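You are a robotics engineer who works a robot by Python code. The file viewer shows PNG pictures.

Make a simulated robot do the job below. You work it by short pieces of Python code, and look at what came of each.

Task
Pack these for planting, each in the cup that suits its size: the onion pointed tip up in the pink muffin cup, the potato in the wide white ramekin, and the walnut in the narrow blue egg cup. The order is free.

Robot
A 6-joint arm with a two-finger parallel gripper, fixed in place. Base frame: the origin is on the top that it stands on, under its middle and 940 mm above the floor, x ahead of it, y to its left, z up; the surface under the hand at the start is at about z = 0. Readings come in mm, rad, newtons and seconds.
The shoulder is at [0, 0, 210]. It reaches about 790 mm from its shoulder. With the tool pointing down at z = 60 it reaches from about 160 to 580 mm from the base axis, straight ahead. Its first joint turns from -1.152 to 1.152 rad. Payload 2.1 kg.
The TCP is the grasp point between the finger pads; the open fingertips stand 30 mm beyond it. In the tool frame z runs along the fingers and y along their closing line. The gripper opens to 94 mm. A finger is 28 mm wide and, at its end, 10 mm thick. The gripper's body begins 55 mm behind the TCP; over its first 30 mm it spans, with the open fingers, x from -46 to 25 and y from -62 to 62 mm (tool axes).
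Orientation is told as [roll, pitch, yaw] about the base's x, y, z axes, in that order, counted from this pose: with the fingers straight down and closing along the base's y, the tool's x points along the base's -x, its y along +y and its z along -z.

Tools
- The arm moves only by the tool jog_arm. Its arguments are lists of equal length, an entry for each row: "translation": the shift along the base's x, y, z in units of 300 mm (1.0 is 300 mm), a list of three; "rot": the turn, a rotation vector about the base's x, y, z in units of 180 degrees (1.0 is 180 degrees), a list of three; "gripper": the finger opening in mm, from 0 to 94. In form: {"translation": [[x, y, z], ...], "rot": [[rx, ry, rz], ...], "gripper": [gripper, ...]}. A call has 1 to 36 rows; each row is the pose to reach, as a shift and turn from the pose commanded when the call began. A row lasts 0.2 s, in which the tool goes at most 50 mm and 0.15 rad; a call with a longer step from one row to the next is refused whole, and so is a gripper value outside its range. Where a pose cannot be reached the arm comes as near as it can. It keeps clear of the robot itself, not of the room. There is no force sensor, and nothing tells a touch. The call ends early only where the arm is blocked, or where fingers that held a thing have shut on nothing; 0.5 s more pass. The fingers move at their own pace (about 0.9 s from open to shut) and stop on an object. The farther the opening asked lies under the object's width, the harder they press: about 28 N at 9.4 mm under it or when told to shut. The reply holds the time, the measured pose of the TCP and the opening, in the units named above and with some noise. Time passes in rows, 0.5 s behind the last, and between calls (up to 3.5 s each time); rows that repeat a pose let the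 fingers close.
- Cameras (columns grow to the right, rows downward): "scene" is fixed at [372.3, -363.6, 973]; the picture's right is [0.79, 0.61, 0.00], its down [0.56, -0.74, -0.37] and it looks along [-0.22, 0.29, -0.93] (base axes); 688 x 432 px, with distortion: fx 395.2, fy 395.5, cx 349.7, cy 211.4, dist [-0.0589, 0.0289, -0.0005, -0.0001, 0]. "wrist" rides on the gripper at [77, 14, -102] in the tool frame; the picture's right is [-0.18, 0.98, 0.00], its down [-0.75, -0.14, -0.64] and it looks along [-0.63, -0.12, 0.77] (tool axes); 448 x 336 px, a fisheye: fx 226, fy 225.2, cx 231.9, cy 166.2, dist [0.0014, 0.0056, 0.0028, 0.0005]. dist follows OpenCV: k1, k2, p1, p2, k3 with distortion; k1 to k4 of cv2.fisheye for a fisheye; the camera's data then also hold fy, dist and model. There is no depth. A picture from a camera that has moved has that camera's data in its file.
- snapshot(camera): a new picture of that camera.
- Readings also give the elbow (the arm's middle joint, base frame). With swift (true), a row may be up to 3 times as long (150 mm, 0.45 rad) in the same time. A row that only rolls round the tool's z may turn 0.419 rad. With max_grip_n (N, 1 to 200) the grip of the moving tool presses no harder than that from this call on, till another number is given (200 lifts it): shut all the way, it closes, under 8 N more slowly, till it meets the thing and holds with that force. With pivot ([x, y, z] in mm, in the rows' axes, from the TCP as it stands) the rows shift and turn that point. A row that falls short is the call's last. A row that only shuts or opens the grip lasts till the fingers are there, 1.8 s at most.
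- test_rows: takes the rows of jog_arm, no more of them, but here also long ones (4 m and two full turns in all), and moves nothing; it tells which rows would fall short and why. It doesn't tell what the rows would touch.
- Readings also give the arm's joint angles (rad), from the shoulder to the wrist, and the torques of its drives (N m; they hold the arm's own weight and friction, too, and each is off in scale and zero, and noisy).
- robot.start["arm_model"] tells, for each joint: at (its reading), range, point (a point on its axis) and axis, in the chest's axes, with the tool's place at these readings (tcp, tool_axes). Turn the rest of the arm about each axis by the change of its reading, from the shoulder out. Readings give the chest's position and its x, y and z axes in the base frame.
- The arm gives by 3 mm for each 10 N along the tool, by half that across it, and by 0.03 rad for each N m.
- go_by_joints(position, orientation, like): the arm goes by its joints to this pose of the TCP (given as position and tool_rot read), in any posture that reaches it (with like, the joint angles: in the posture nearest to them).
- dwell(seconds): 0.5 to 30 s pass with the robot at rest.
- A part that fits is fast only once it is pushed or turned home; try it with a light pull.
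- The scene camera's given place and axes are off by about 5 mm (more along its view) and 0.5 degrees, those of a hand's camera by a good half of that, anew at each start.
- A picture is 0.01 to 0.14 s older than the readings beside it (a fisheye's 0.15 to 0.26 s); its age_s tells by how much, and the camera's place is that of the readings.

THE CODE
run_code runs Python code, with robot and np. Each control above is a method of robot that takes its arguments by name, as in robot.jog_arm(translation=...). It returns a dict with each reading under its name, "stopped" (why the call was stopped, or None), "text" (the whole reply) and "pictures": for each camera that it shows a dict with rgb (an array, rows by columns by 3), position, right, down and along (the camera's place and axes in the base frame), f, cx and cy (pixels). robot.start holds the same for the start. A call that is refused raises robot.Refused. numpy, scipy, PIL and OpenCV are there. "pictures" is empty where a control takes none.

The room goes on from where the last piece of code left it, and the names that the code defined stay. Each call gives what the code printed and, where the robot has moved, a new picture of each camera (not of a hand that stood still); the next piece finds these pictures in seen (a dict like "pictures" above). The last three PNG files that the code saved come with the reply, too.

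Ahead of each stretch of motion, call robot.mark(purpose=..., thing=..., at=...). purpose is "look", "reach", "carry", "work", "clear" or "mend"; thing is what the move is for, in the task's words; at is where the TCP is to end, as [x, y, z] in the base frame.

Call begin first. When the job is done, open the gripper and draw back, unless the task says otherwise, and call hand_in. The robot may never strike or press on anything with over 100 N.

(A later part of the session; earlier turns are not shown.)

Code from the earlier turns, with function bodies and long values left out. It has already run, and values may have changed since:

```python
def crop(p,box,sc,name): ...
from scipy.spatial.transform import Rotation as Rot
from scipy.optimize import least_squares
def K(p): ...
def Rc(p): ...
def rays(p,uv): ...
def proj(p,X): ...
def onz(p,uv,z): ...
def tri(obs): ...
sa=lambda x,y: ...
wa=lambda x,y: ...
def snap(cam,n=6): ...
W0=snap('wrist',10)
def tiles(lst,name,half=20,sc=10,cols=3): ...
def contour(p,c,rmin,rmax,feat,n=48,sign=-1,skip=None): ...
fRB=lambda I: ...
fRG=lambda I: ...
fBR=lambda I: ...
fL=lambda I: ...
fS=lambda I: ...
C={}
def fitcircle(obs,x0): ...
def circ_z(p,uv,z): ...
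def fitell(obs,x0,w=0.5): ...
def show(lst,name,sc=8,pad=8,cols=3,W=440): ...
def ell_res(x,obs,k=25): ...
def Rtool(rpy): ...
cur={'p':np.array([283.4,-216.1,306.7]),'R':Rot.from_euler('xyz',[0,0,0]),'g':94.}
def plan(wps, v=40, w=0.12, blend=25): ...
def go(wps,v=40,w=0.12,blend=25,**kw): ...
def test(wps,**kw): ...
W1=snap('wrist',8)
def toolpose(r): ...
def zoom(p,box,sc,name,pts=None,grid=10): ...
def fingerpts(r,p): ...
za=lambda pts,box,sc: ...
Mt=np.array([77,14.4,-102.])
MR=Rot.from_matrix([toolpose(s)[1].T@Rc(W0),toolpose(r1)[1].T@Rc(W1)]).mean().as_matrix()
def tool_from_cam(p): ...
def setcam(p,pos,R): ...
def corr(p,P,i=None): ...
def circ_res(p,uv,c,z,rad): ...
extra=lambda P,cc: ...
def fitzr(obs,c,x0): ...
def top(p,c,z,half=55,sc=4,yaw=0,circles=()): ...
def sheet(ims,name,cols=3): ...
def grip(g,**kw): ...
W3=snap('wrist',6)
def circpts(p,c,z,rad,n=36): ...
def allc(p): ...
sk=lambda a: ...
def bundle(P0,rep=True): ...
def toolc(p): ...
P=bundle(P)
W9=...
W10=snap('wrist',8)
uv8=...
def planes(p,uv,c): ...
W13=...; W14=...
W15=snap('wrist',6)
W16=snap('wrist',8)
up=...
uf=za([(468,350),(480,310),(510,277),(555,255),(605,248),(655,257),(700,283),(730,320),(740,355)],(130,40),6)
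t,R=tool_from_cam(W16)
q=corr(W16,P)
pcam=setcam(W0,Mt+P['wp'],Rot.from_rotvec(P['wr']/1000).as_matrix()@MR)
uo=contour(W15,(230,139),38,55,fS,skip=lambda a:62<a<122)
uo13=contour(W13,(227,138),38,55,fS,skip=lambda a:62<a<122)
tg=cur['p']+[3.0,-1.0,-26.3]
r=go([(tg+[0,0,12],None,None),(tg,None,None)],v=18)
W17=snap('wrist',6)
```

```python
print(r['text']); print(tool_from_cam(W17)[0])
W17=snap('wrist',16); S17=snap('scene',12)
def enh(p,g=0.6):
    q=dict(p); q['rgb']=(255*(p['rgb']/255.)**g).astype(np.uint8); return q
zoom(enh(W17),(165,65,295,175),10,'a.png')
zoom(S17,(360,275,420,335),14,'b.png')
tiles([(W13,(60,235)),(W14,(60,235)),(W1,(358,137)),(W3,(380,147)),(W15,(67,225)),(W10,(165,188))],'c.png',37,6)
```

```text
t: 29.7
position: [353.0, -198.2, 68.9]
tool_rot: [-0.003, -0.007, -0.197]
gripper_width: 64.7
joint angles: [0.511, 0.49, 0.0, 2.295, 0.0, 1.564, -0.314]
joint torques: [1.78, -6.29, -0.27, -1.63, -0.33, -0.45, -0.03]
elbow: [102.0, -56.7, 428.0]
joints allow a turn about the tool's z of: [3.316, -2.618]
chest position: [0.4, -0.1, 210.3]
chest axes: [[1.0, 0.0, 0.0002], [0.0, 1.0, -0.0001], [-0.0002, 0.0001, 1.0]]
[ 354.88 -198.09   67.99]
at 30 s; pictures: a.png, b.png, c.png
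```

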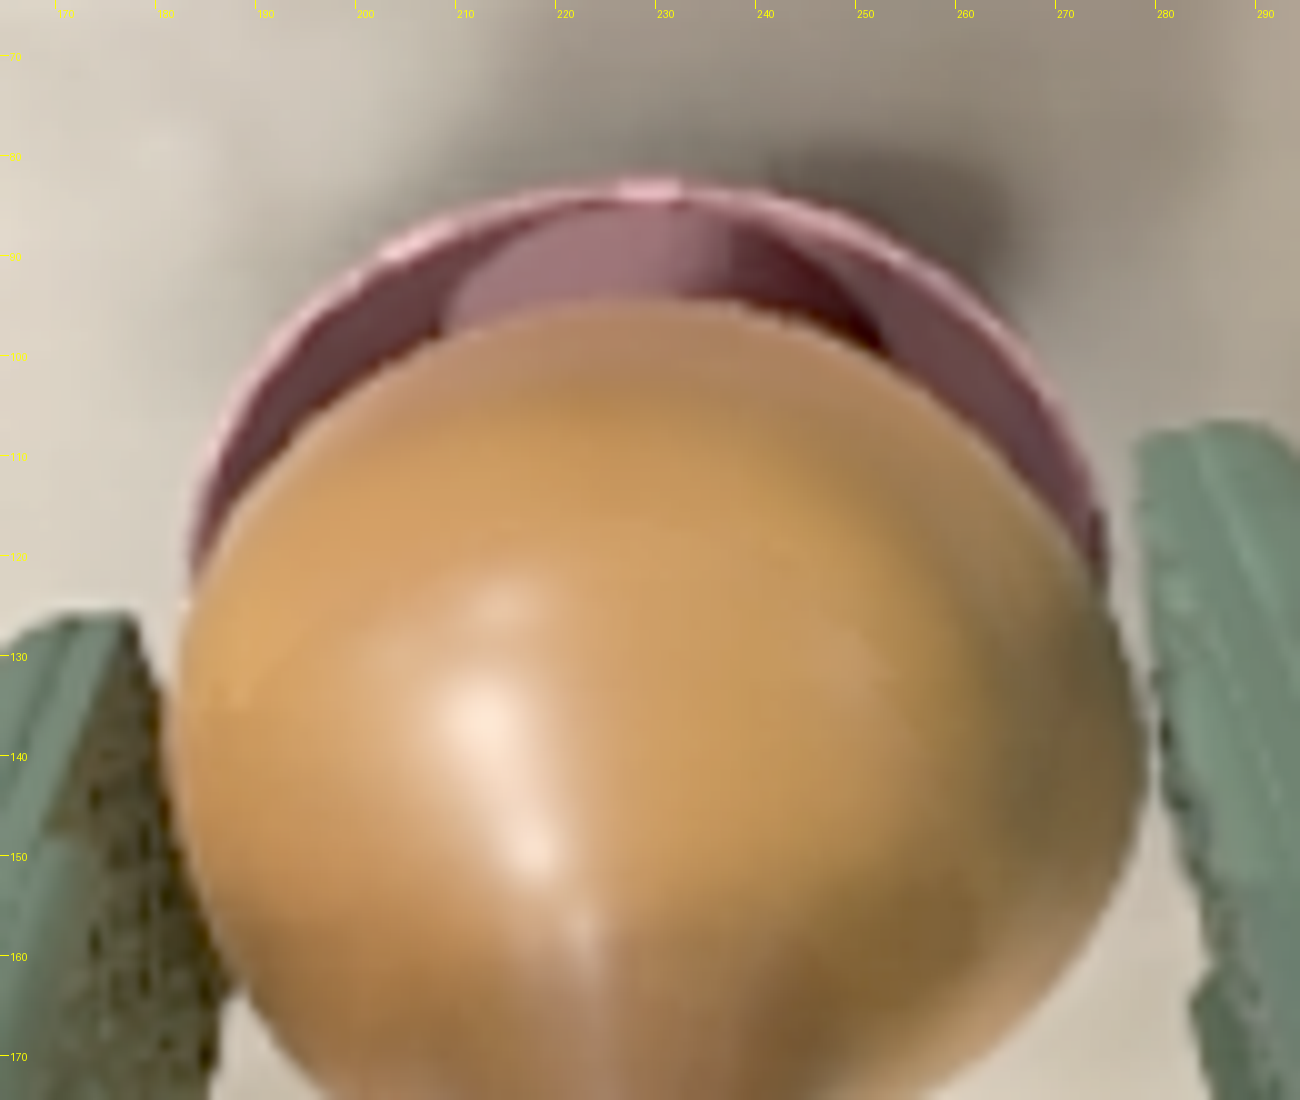

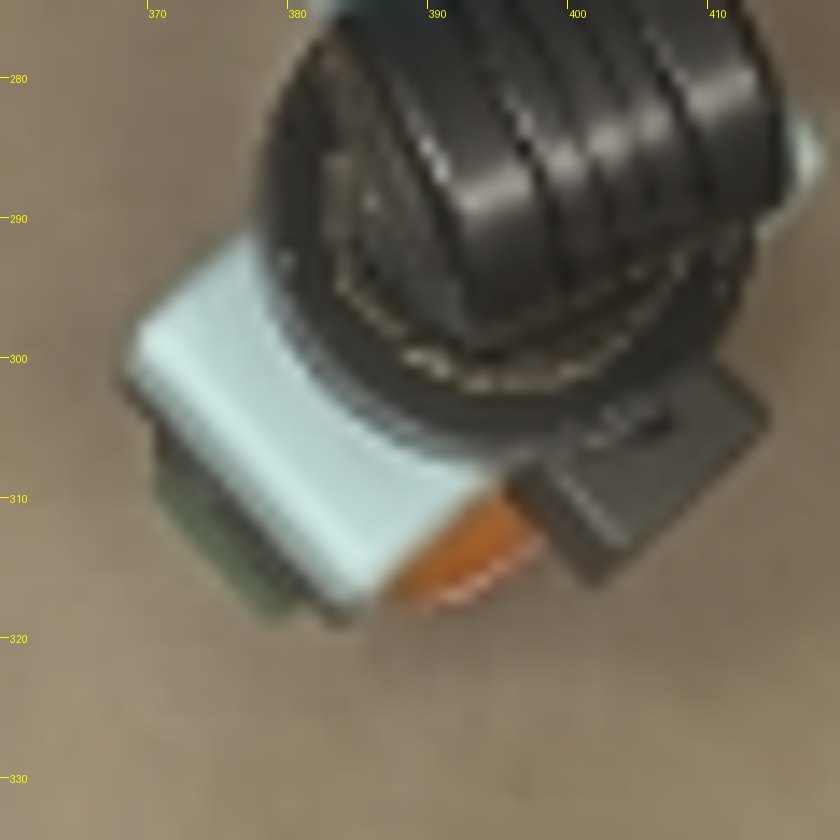

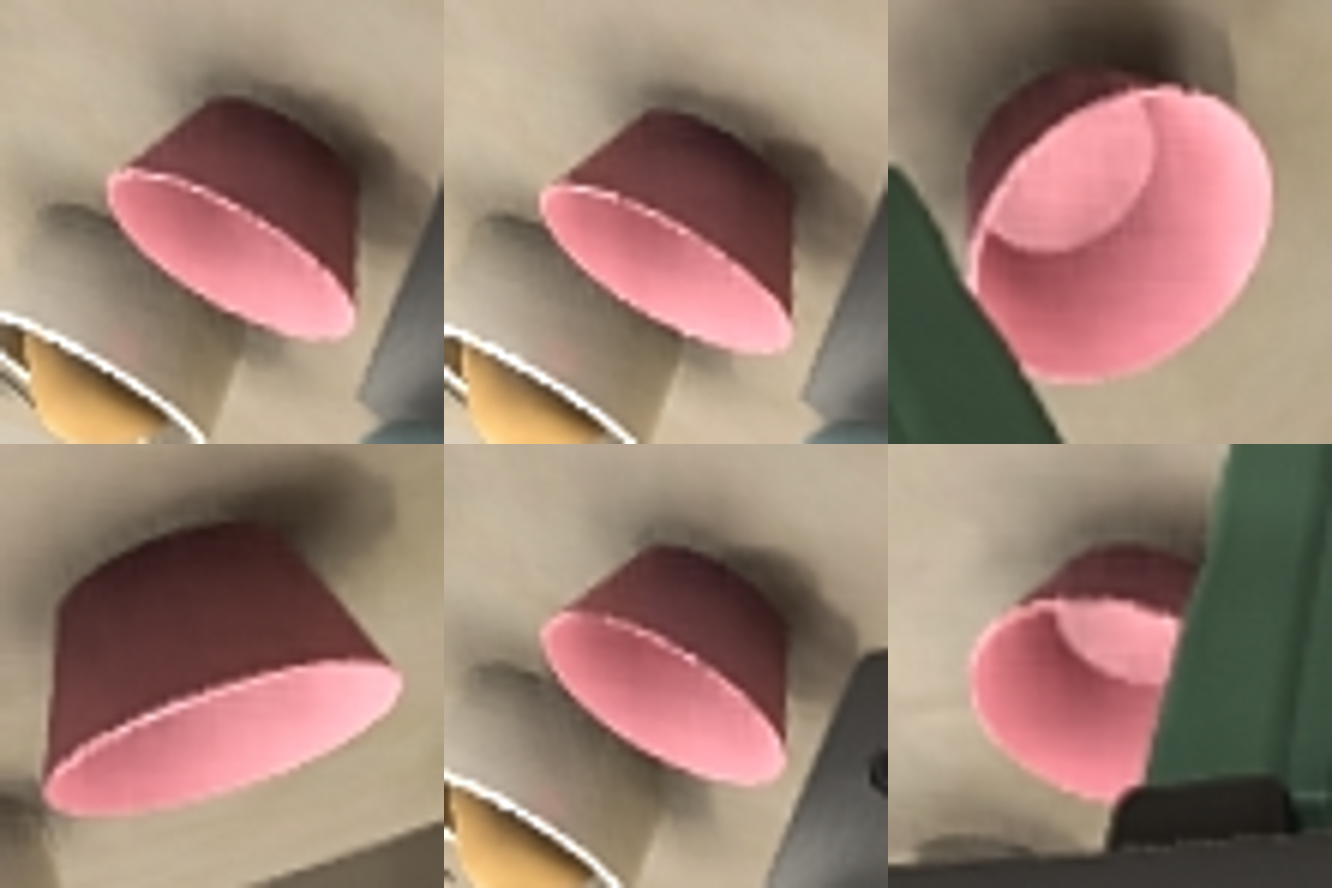

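```python
r=robot.dwell(seconds=0.5); print(r['text'])
W18=snap('wrist',10); print(tool_from_cam(W18)[0])
zoom(enh(W18),(165,65,295,175),10,'a.png')
zoom(W18,(0,0,448,230),3,'b.png',allc(W18),grid=50)
zoom(W14,(0,190,130,290),8,'c.png',allc(W14))
```

```text
t: 30.2
position: [352.8, -198.3, 68.8]
tool_rot: [-0.003, -0.007, -0.197]
gripper_width: 64.6
joint angles: [0.511, 0.49, 0.0, 2.295, 0.0, 1.564, -0.314]
joint torques: [1.05, -5.56, -0.18, -1.81, -0.32, -0.35, 0.01]
elbow: [102.6, -57.7, 431.4]
chest position: [0.4, -0.1, 210.3]
chest axes: [[1.0, 0.0, 0.0002], [0.0, 1.0, -0.0001], [-0.0002, 0.0001, 1.0]]
[ 354.69 -198.29   67.89]
at 30 s; pictures: scene, wrist, a.png, b.png, c.png
```

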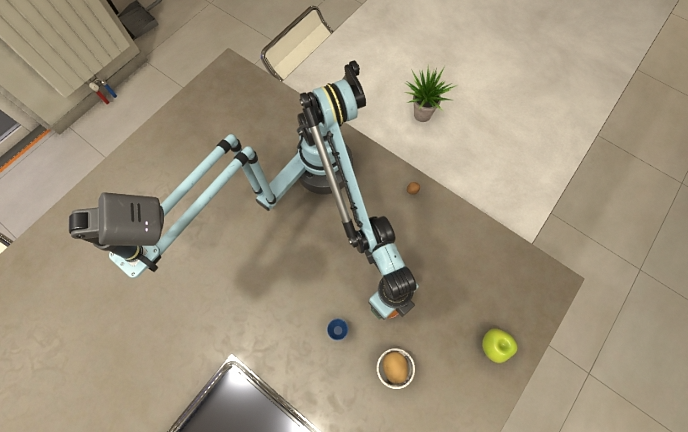

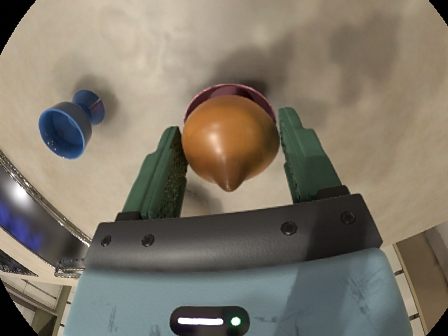

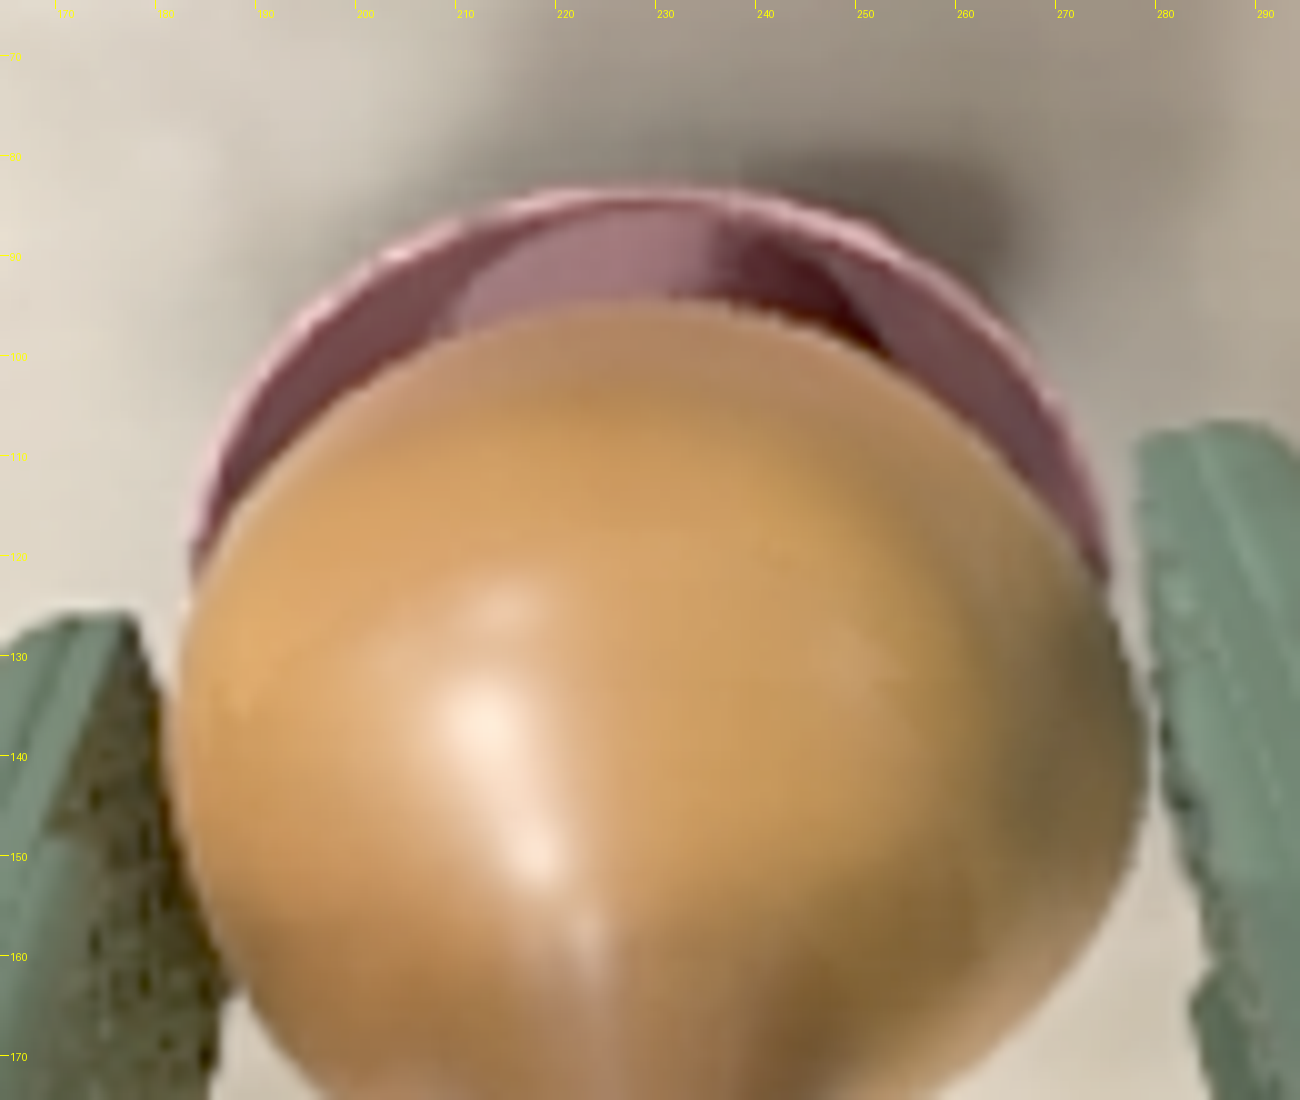

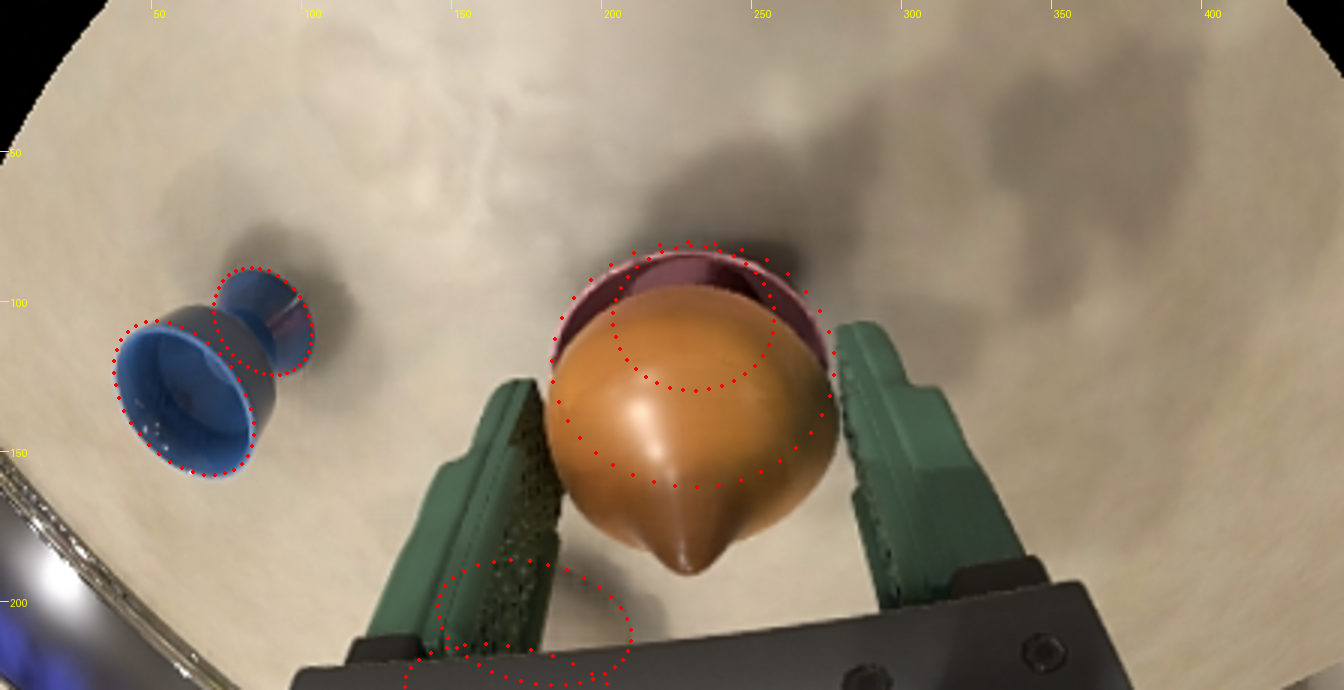

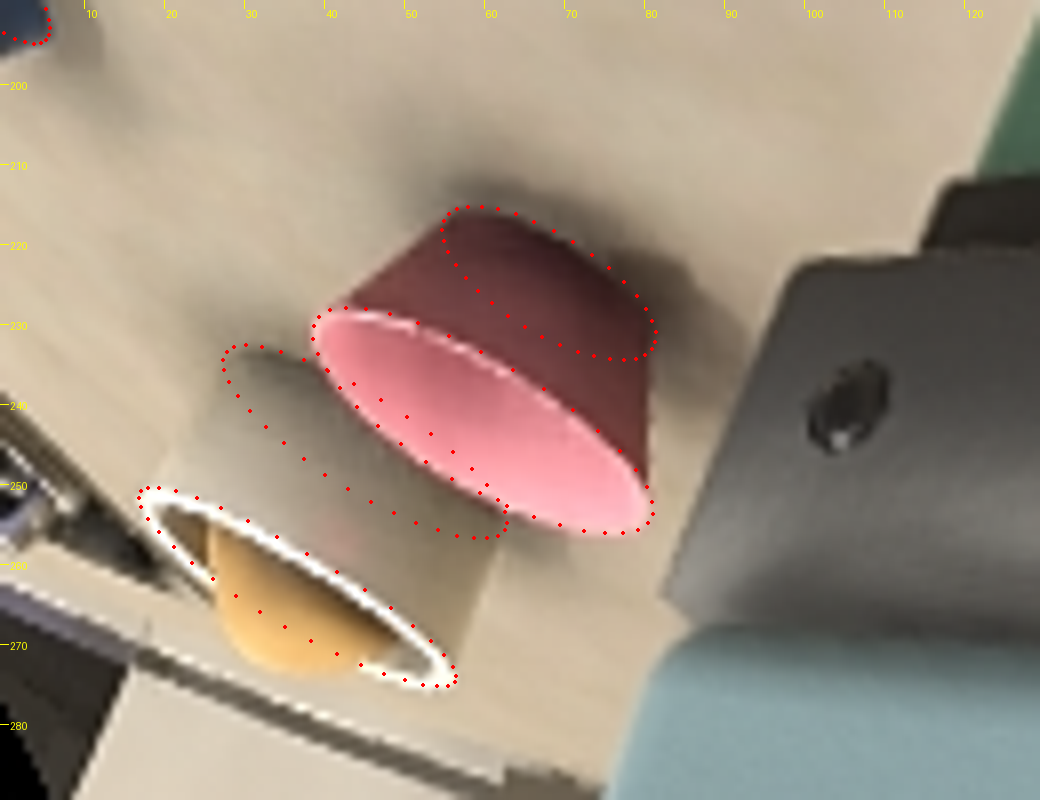

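```python
sk=lambda a:not 15<a<135
cs=[contour(p,(230,139),38,56,fS,n=120,skip=sk) for p in (W14,W15,W16,W17,W18)]
for c in cs: 
    d=np.linalg.norm(c-[230,139],axis=1)-np.linalg.norm(cs[1]-[230,139],axis=1); print(d[:15].mean().round(2),d[21:29].mean().round(2),d[-6:].mean().round(2))
up=za([(191,560),(199,480),(228,400),(280,325),(350,265),(440,216),(540,190),(650,181),(760,191),(860,222),(950,272),(1025,340),(1078,420),(1106,500),(1110,570)],(165,65),10)
for z in (36,38,40,42): print(z,circ_z(pcam,up,z))
tiles([(W16,(230,180)),(W18,(230,180)),(W9,(230,180)),(W16,(185,140)),(W18,(185,140)),(W9,(185,140)),(W16,(280,130)),(W18,(280,130)),(W9,(280,130))],'a.png',25,8)
```

```text
-0.01 -0.04 -0.02
0.0 0.0 0.0
0.03 -0.06 -1.48
0.01 -0.04 -0.03
0.22 0.29 0.12
36 [ 2.05 -0.53 32.61]
38 [ 0.94 -0.76 33.08]
40 [-0.17 -0.99 33.56]
42 [-1.28 -1.22 34.03]
at 30 s; pictures: a.png
```

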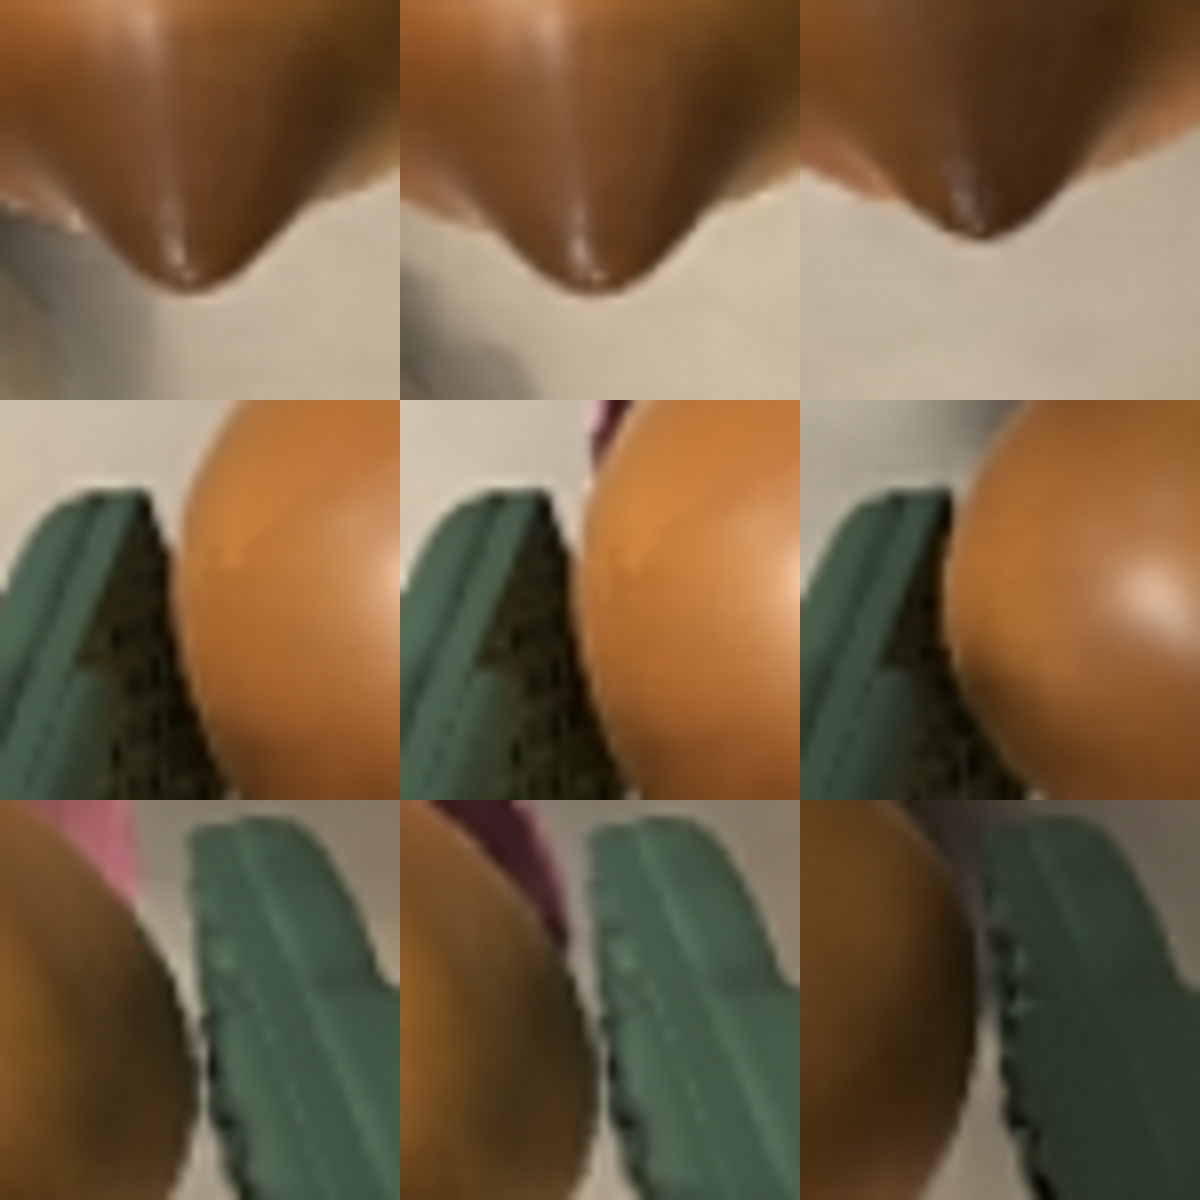

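```python
tg=cur['p']+[-0.7,0,6.3]
robot.mark(purpose='clear',thing='onion',at=tg.round(1).tolist())
d=((tg-cur['p'])/300).tolist()
r=robot.jog_arm(translation=[d]*2,rot=[[0,0,0]]*2,gripper=[0,71]); cur['p']=tg; cur['g']=71.
print(r['text'])
snap('wrist',6); W19=snap('wrist',8); S19=snap('scene',8)
zoom(enh(W19),(165,65,295,200),8,'a.png'); zoom(S19,(360,275,420,335),14,'b.png')
```

```text
t: 31.0
position: [355.6, -198.3, 67.4]
tool_rot: [-0.001, 0.001, -0.198]
gripper_width: 70.7
joint angles: [0.513, 0.497, 0.0, 2.295, 0.002, 1.571, -0.314]
joint torques: [0.47, -8.47, -0.16, -5.13, 0.14, 0.09, -0.04]
elbow: [103.2, -57.8, 430.1]
joints allow a turn about the tool's z of: [3.316, -2.618]
chest position: [0.4, -0.1, 210.3]
chest axes: [[1.0, 0.0, 0.0], [0.0, 1.0, 0.0], [0.0, 0.0, 1.0]]
at 31 s; pictures: scene, wrist, a.png, b.png
```

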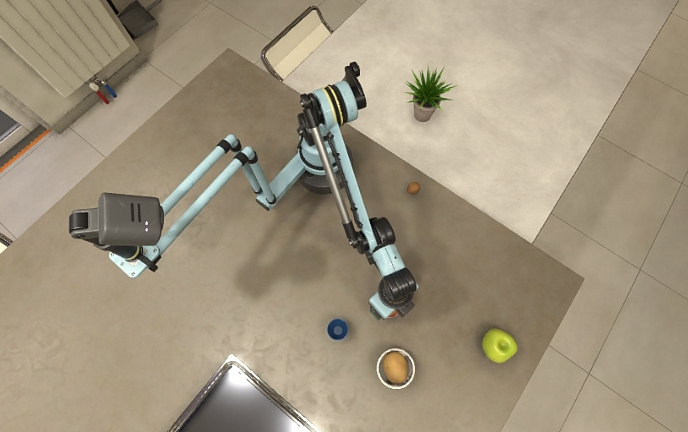

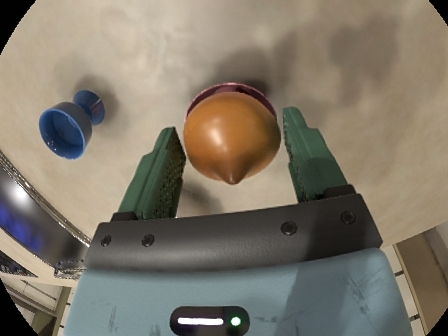

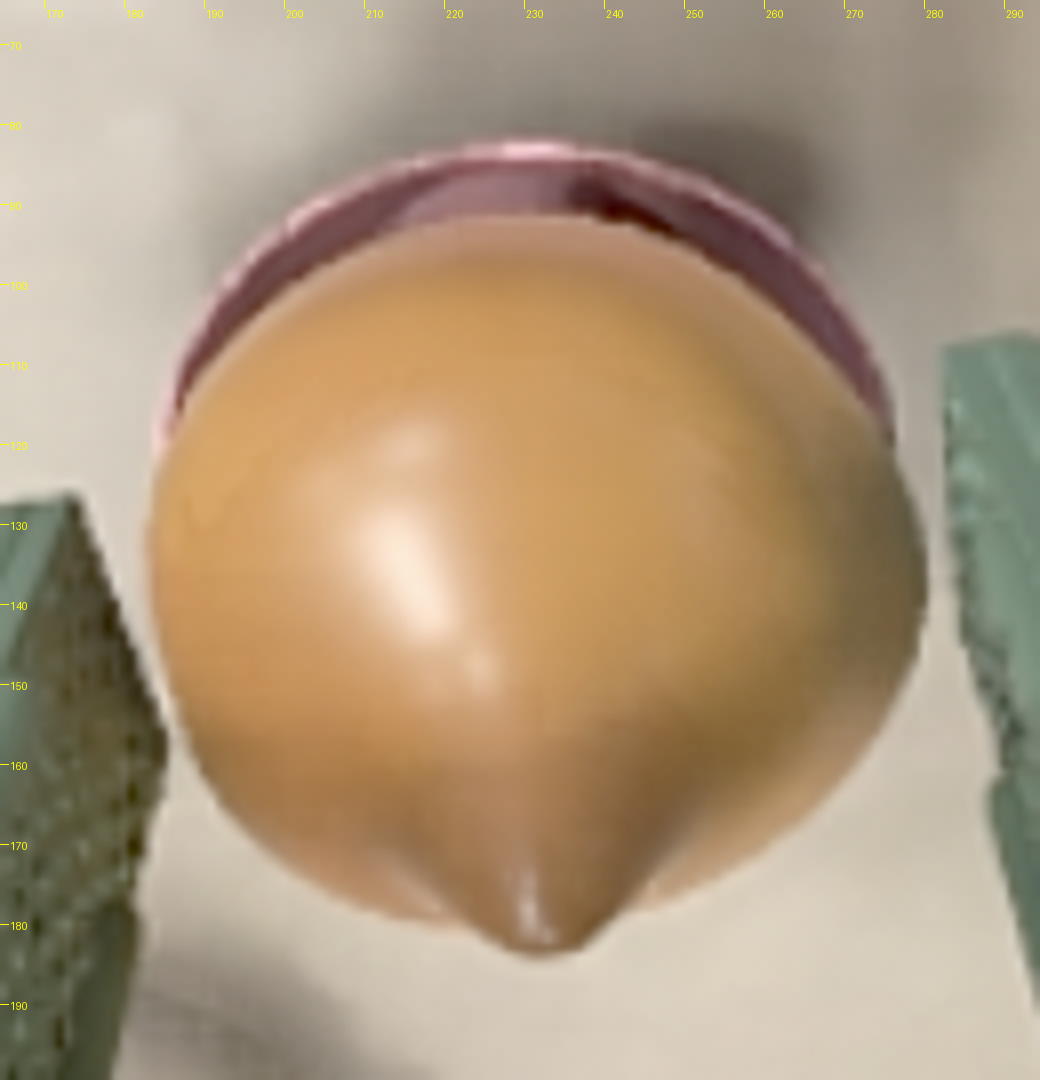

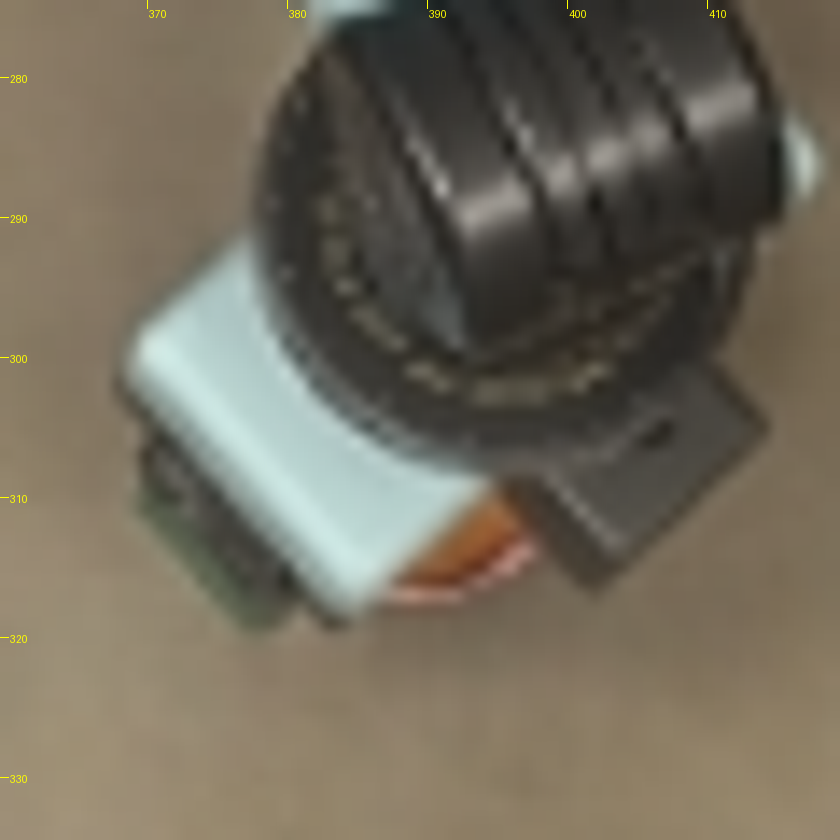

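```python
u19=contour(W19,(231,136),38,55,fS,skip=lambda a:62<a<122 or 195<a<340)
u19=np.vstack([u19,za([(200,392),(280,305),(380,240),(480,216),(580,217),(690,240),(780,310),(860,405)],(165,65),8)])
for z in (16,17.5,19,21):
    rr=least_squares(lambda x:ell_res(np.r_[x[:2],z,x[2],x[2],18.4,0],[(pcam,u19)]),[0,0,31],loss='soft_l1'); print(z,rr.x,rr.fun.std())
print('tip',onz(pcam,(232,181.5),-22))
u9=contour(W9,(341,151),17,25,fS,skip=lambda a:105<a<200)
wobs=[C['walnut'][i] for i in (0,1,2,3)]+[(W9,u9)]
def res(x):
    o=[]
    for i,(p,u) in enumerate(wobs):
        y=x[:7].copy(); y[:2]+=x[7+2*i:9+2*i]; o.append(ell_res(y,[(corr(p,P),u)],16)*.4); o.append(x[7+2*i:9+2*i]/1.5)
    return np.r_[np.concatenate(o),(x[2]-x[5])/1.5]
rr=least_squares(res,np.r_[P['walnut'],np.zeros(10)]); print(rr.x)
sheet([top(p,rr.x[:2],rr.x[2],half=35,sc=6) for p,u in wobs],'a.png')
```

```text
16 [ 4.23  0.78 30.17] 0.6796575228342431
17.5 [ 3.25  0.59 30.58] 0.6822428010400061
19 [ 2.27  0.39 30.99] 0.6849583347910533
21 [ 0.96  0.14 31.55] 0.6887458017937641
tip [[  3.98   1.62 -22.  ]]
[228.98  92.59  15.22  18.51  15.84  16.18   1.18   0.54   1.03  -0.16
   0.71   0.15   0.3    0.37  -1.49  -0.9   -0.55]
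at 31 s; pictures: a.png
```

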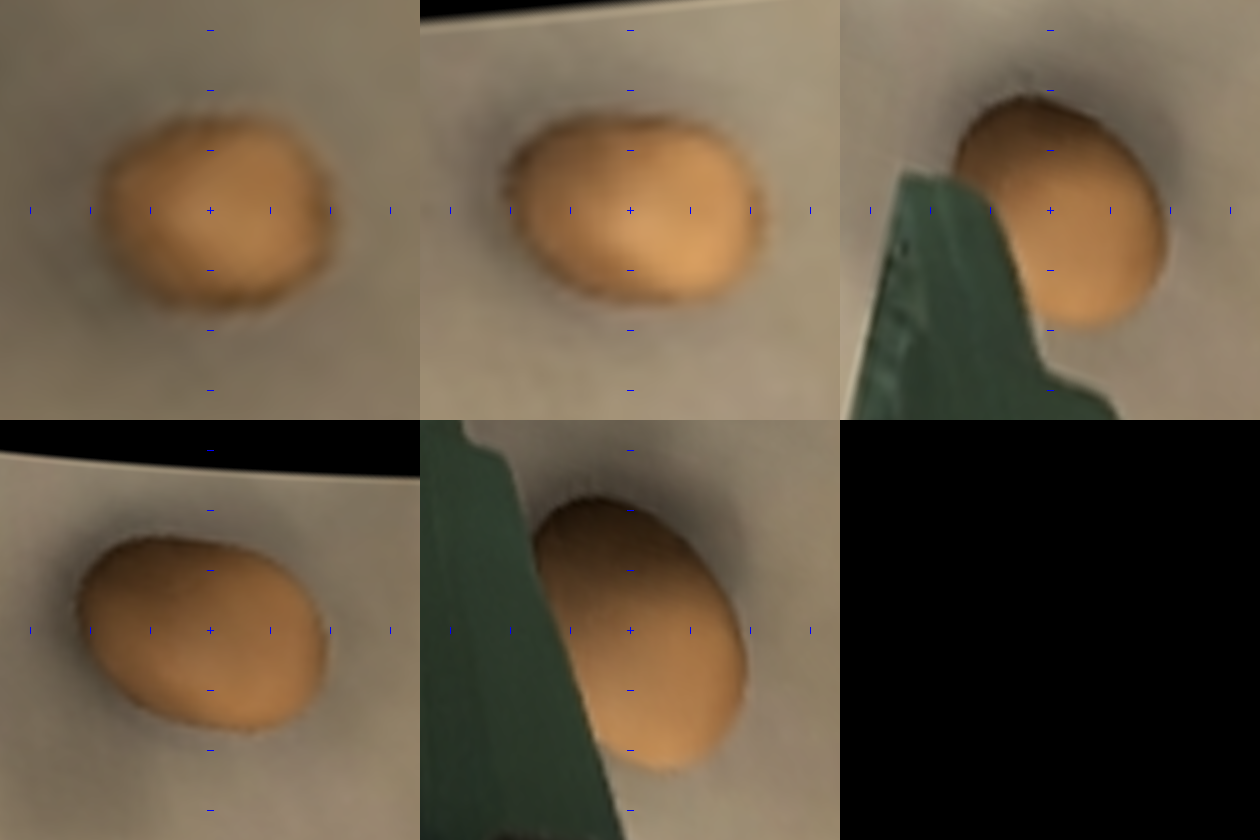

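```python
p0=cur['p'].copy()
wps=[(p0+[0,0,6],None,80),(p0+[0,0,95],None,80),((229.8,91.8,125),(0,0,1.2),56),((229.8,91.8,92),None,None)]
a,_=plan(wps,blend=40,w=0.135); tr=robot.test_rows(**a)['text']; print(tr)
if 'every row' in tr:
    robot.mark(purpose='reach',thing='walnut',at=[229,92.6,37])
    r=go(wps,blend=40,w=0.135)
    snap('wrist',3); W20=snap('wrist',8); S20=snap('scene',10)
    zoom(W20,(170,50,300,170),8,'a.png'); zoom(S20,(310,270,430,400),8,'b.png')
```

```text
every row is in reach
16 rows None [230.3, 92.9, 91.0] [0.003, -0.002, 1.201] 57.5 [-0.377, -0.14, 0.0, 2.323, 0.003, 1.573, -0.824] [0.1, -4.11, -0.03, -5.22, 0.09, 0.0, 0.0]
at 35 s; pictures: scene, wrist, a.png, b.png
```

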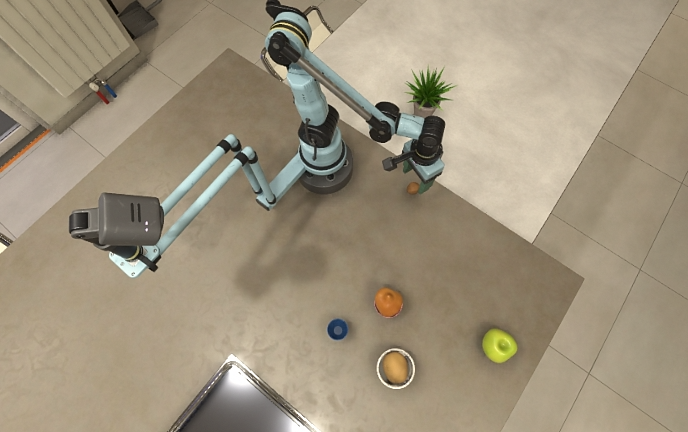

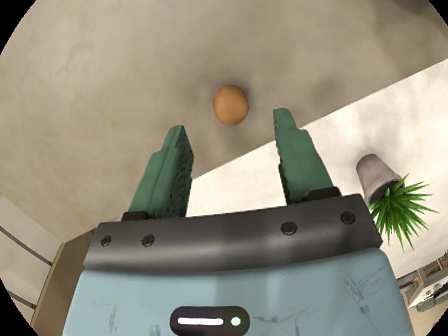

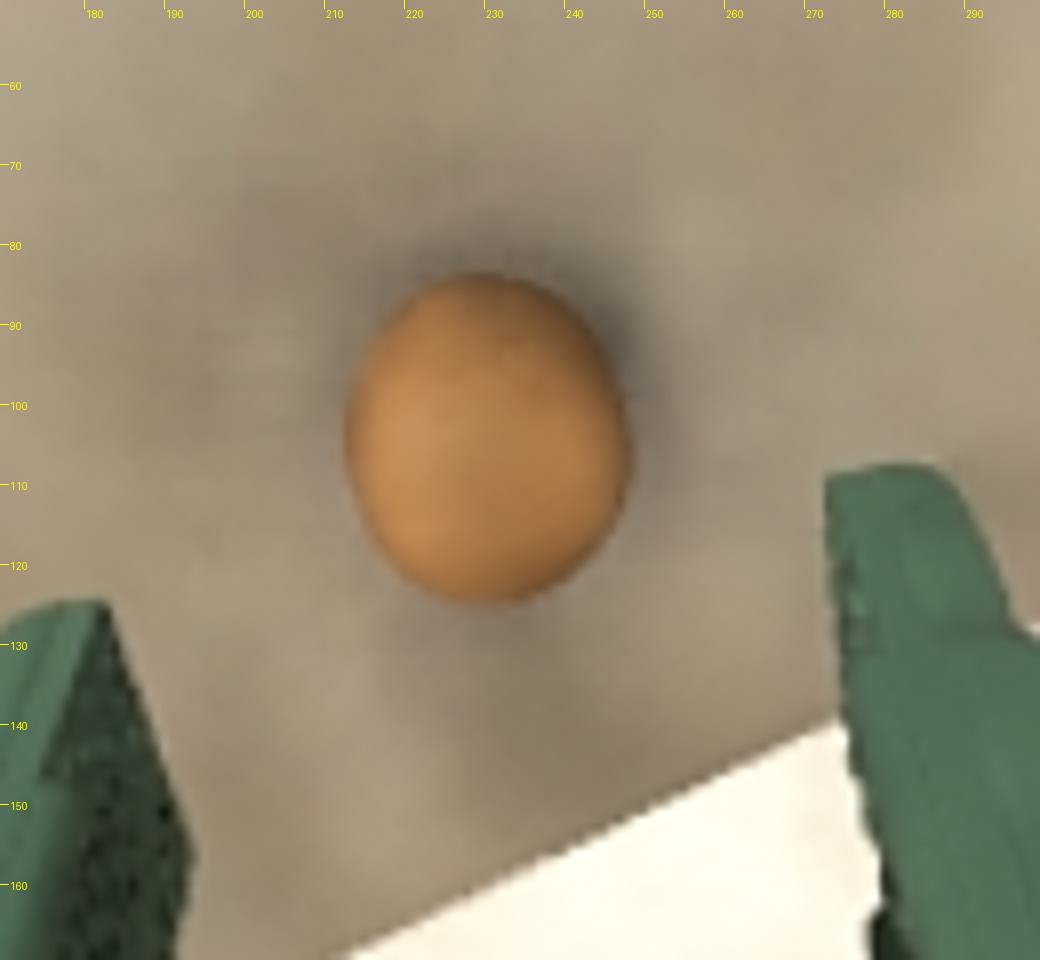

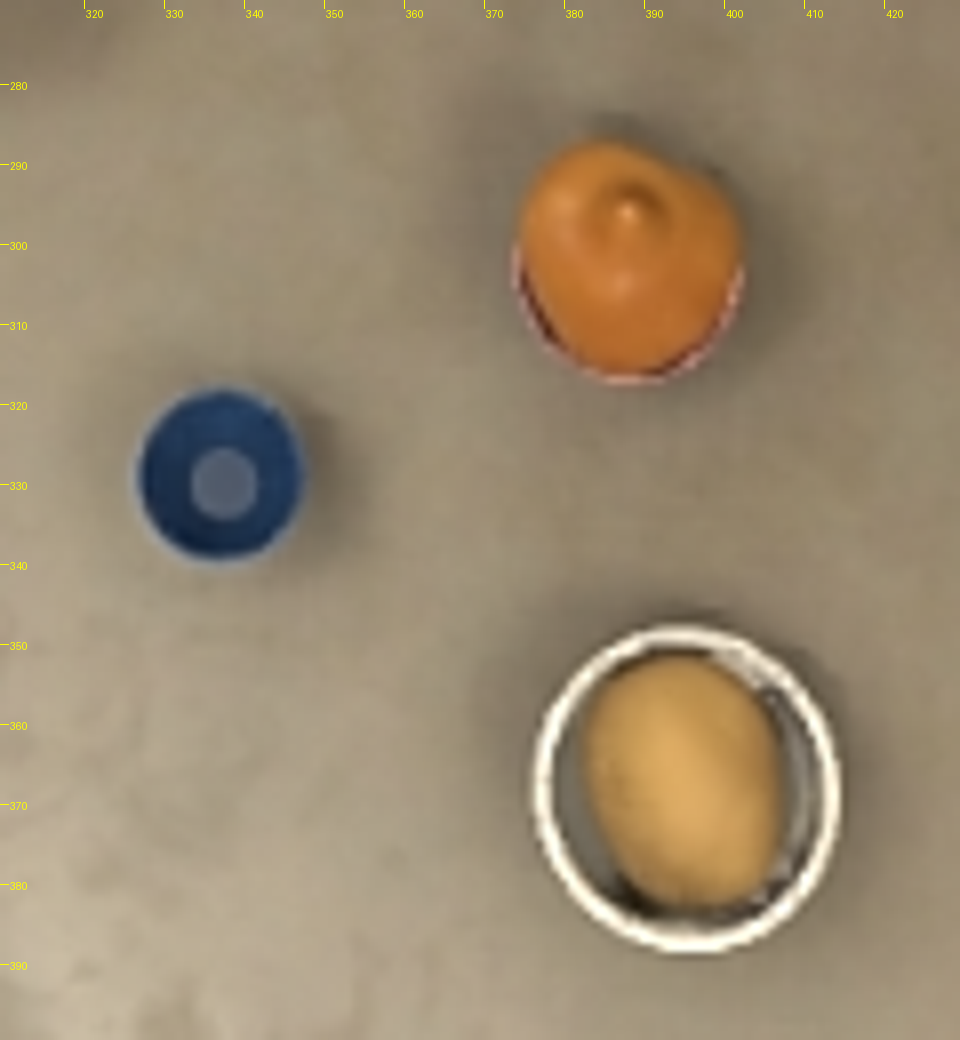

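```python
u20=contour(W20,(230.5,104),14,24,fS)
xw=rr.x[:7]
r2=least_squares(lambda c:ell_res(np.r_[c,xw[2:]],[(corr(W20,P),u20)]),xw[:2]); t,R=tool_from_cam(W20); print(r2.x,t,r2.x-t[:2],r2.fun.mean())
rel=0.5*(r2.x-t[:2])+0.5*(xw[:2]-np.array([230.6,92.0]))
pg=cur['p']+np.r_[rel,0]; pg[2]=37.5; print(pg)
if np.linalg.norm(rel)<5:
    robot.mark(purpose='reach',thing='walnut',at=pg.round(1).tolist())
    r=go([(pg,None,52)],v=28)
    if r['stopped'] is None and np.linalg.norm(np.array(r['position'])-pg)<4:
        r=grip(0)
    snap('wrist',3); W21=snap('wrist',6)
    zoom(W21,(170,70,300,190),8,'a.png')
```

```text
[230.97  91.66] [231.2   92.18  90.99] [-0.24 -0.51] -0.9169081826995212
[228.87  91.84  37.5 ]
5 rows None [227.9, 92.0, 36.2] [0.004, 0.0, 1.201] 52.9 [-0.382, 0.147, 0.0, 2.686, 0.003, 1.573, -0.819] [0.6, -4.32, -0.07, -3.51, 0.03, 0.03, -0.06]
grip None [228.0, 92.0, 36.3] [0.004, 0.0, 1.201] 30.3 [0.2, -4.31, -0.19, -3.42, 0.04, 0.04, -0.01]
at 37 s; pictures: scene, wrist, a.png
```

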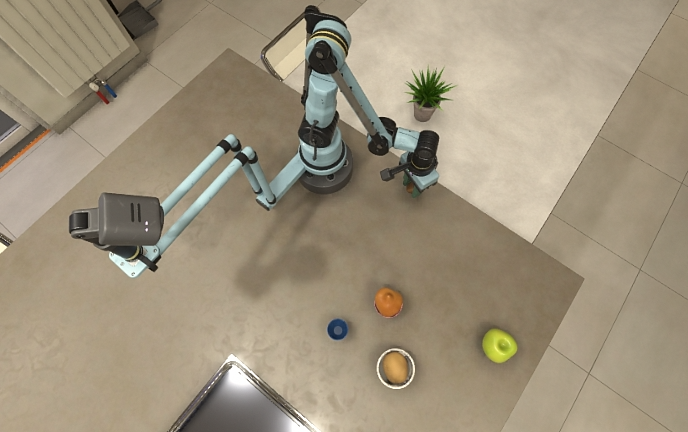

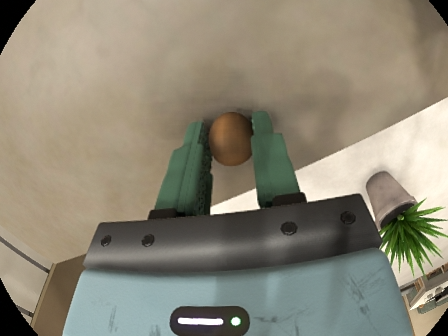

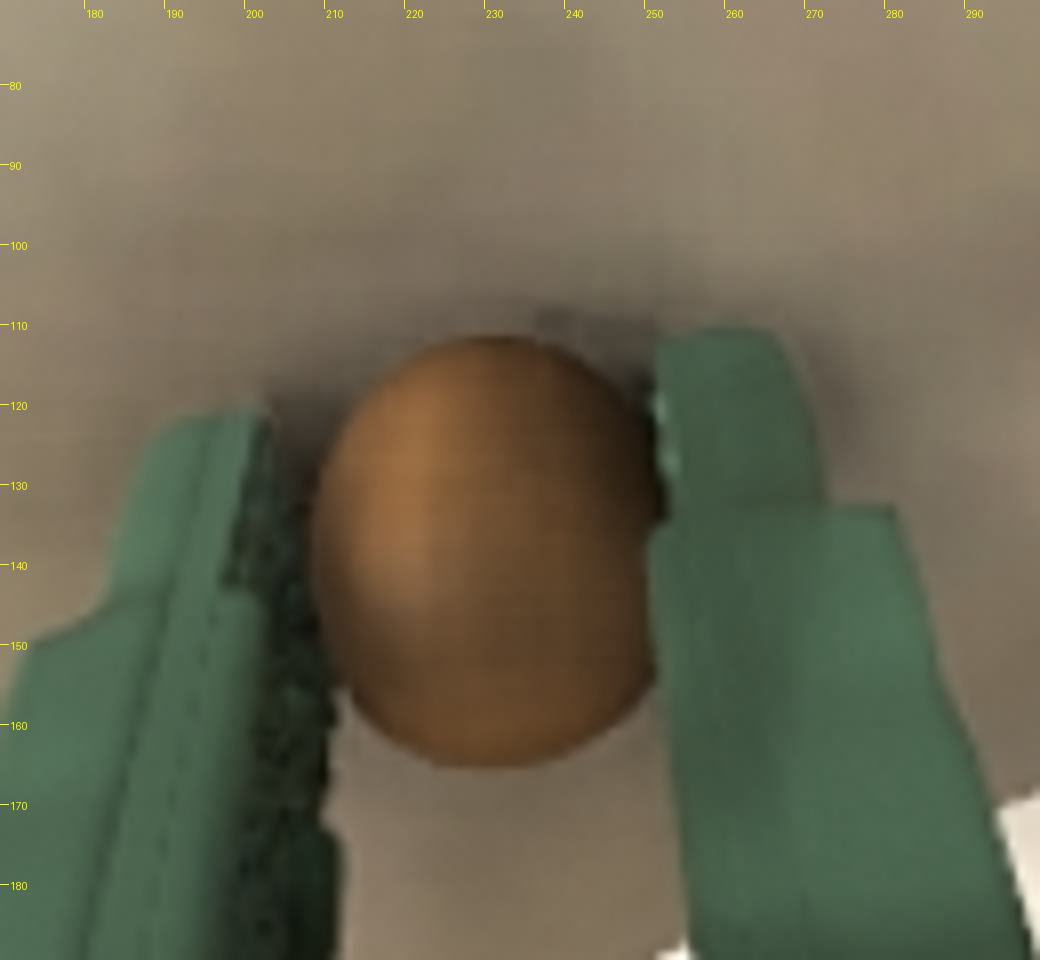

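```python
u21=za([(310,530),(322,455),(360,390),(420,348),(490,335),(560,346),(615,385),(650,440),(652,685),(610,728),(550,758),(480,768),(410,752),(355,705),(322,620)],(170,70),8)
for z in (19,21,23):
    r2=least_squares(lambda x:ell_res(np.r_[x[:2],z,x[2],x[3],15.5,0],[(pcam,u21)],16),[0,0,18,15]); print(z,r2.x,r2.fun.std())
p0=cur['p'].copy()
robot.mark(purpose='carry',thing='walnut',at=[296.3,-318.7,78])
r=go([((231,80,140),(0,0,1.15),None),((296.6,-319.3,145),(0,0,0.05),None),((296.6,-319.3,108),None,None)],blend=45)
snap('wrist',3); W22=snap('wrist',8)
zoom(W22,(170,60,300,180),8,'a.png',circpts(W22,P['blue'][:2],P['blue'][2],P['blue'][3]))
zoom(enh(W22,.7),(290,90,400,200),9,'b.png',allc(W22))
```

```text
19 [ 2.25  1.04 18.11 14.92] 0.3798398249404037
21 [ 0.95  0.8  18.5  15.18] 0.3881740247945634
23 [-0.36  0.56 18.89 15.44] 0.3962710308687136
16 rows None [296.4, -318.3, 107.6] [0.003, -0.002, 0.053] 30.3 [0.824, 0.497, 0.0, 2.098, 0.002, 1.573, -0.876] [-0.35, -9.17, -0.11, -5.36, 0.03, 0.11, 0.01]
at 41 s; pictures: scene, wrist, a.png, b.png
```

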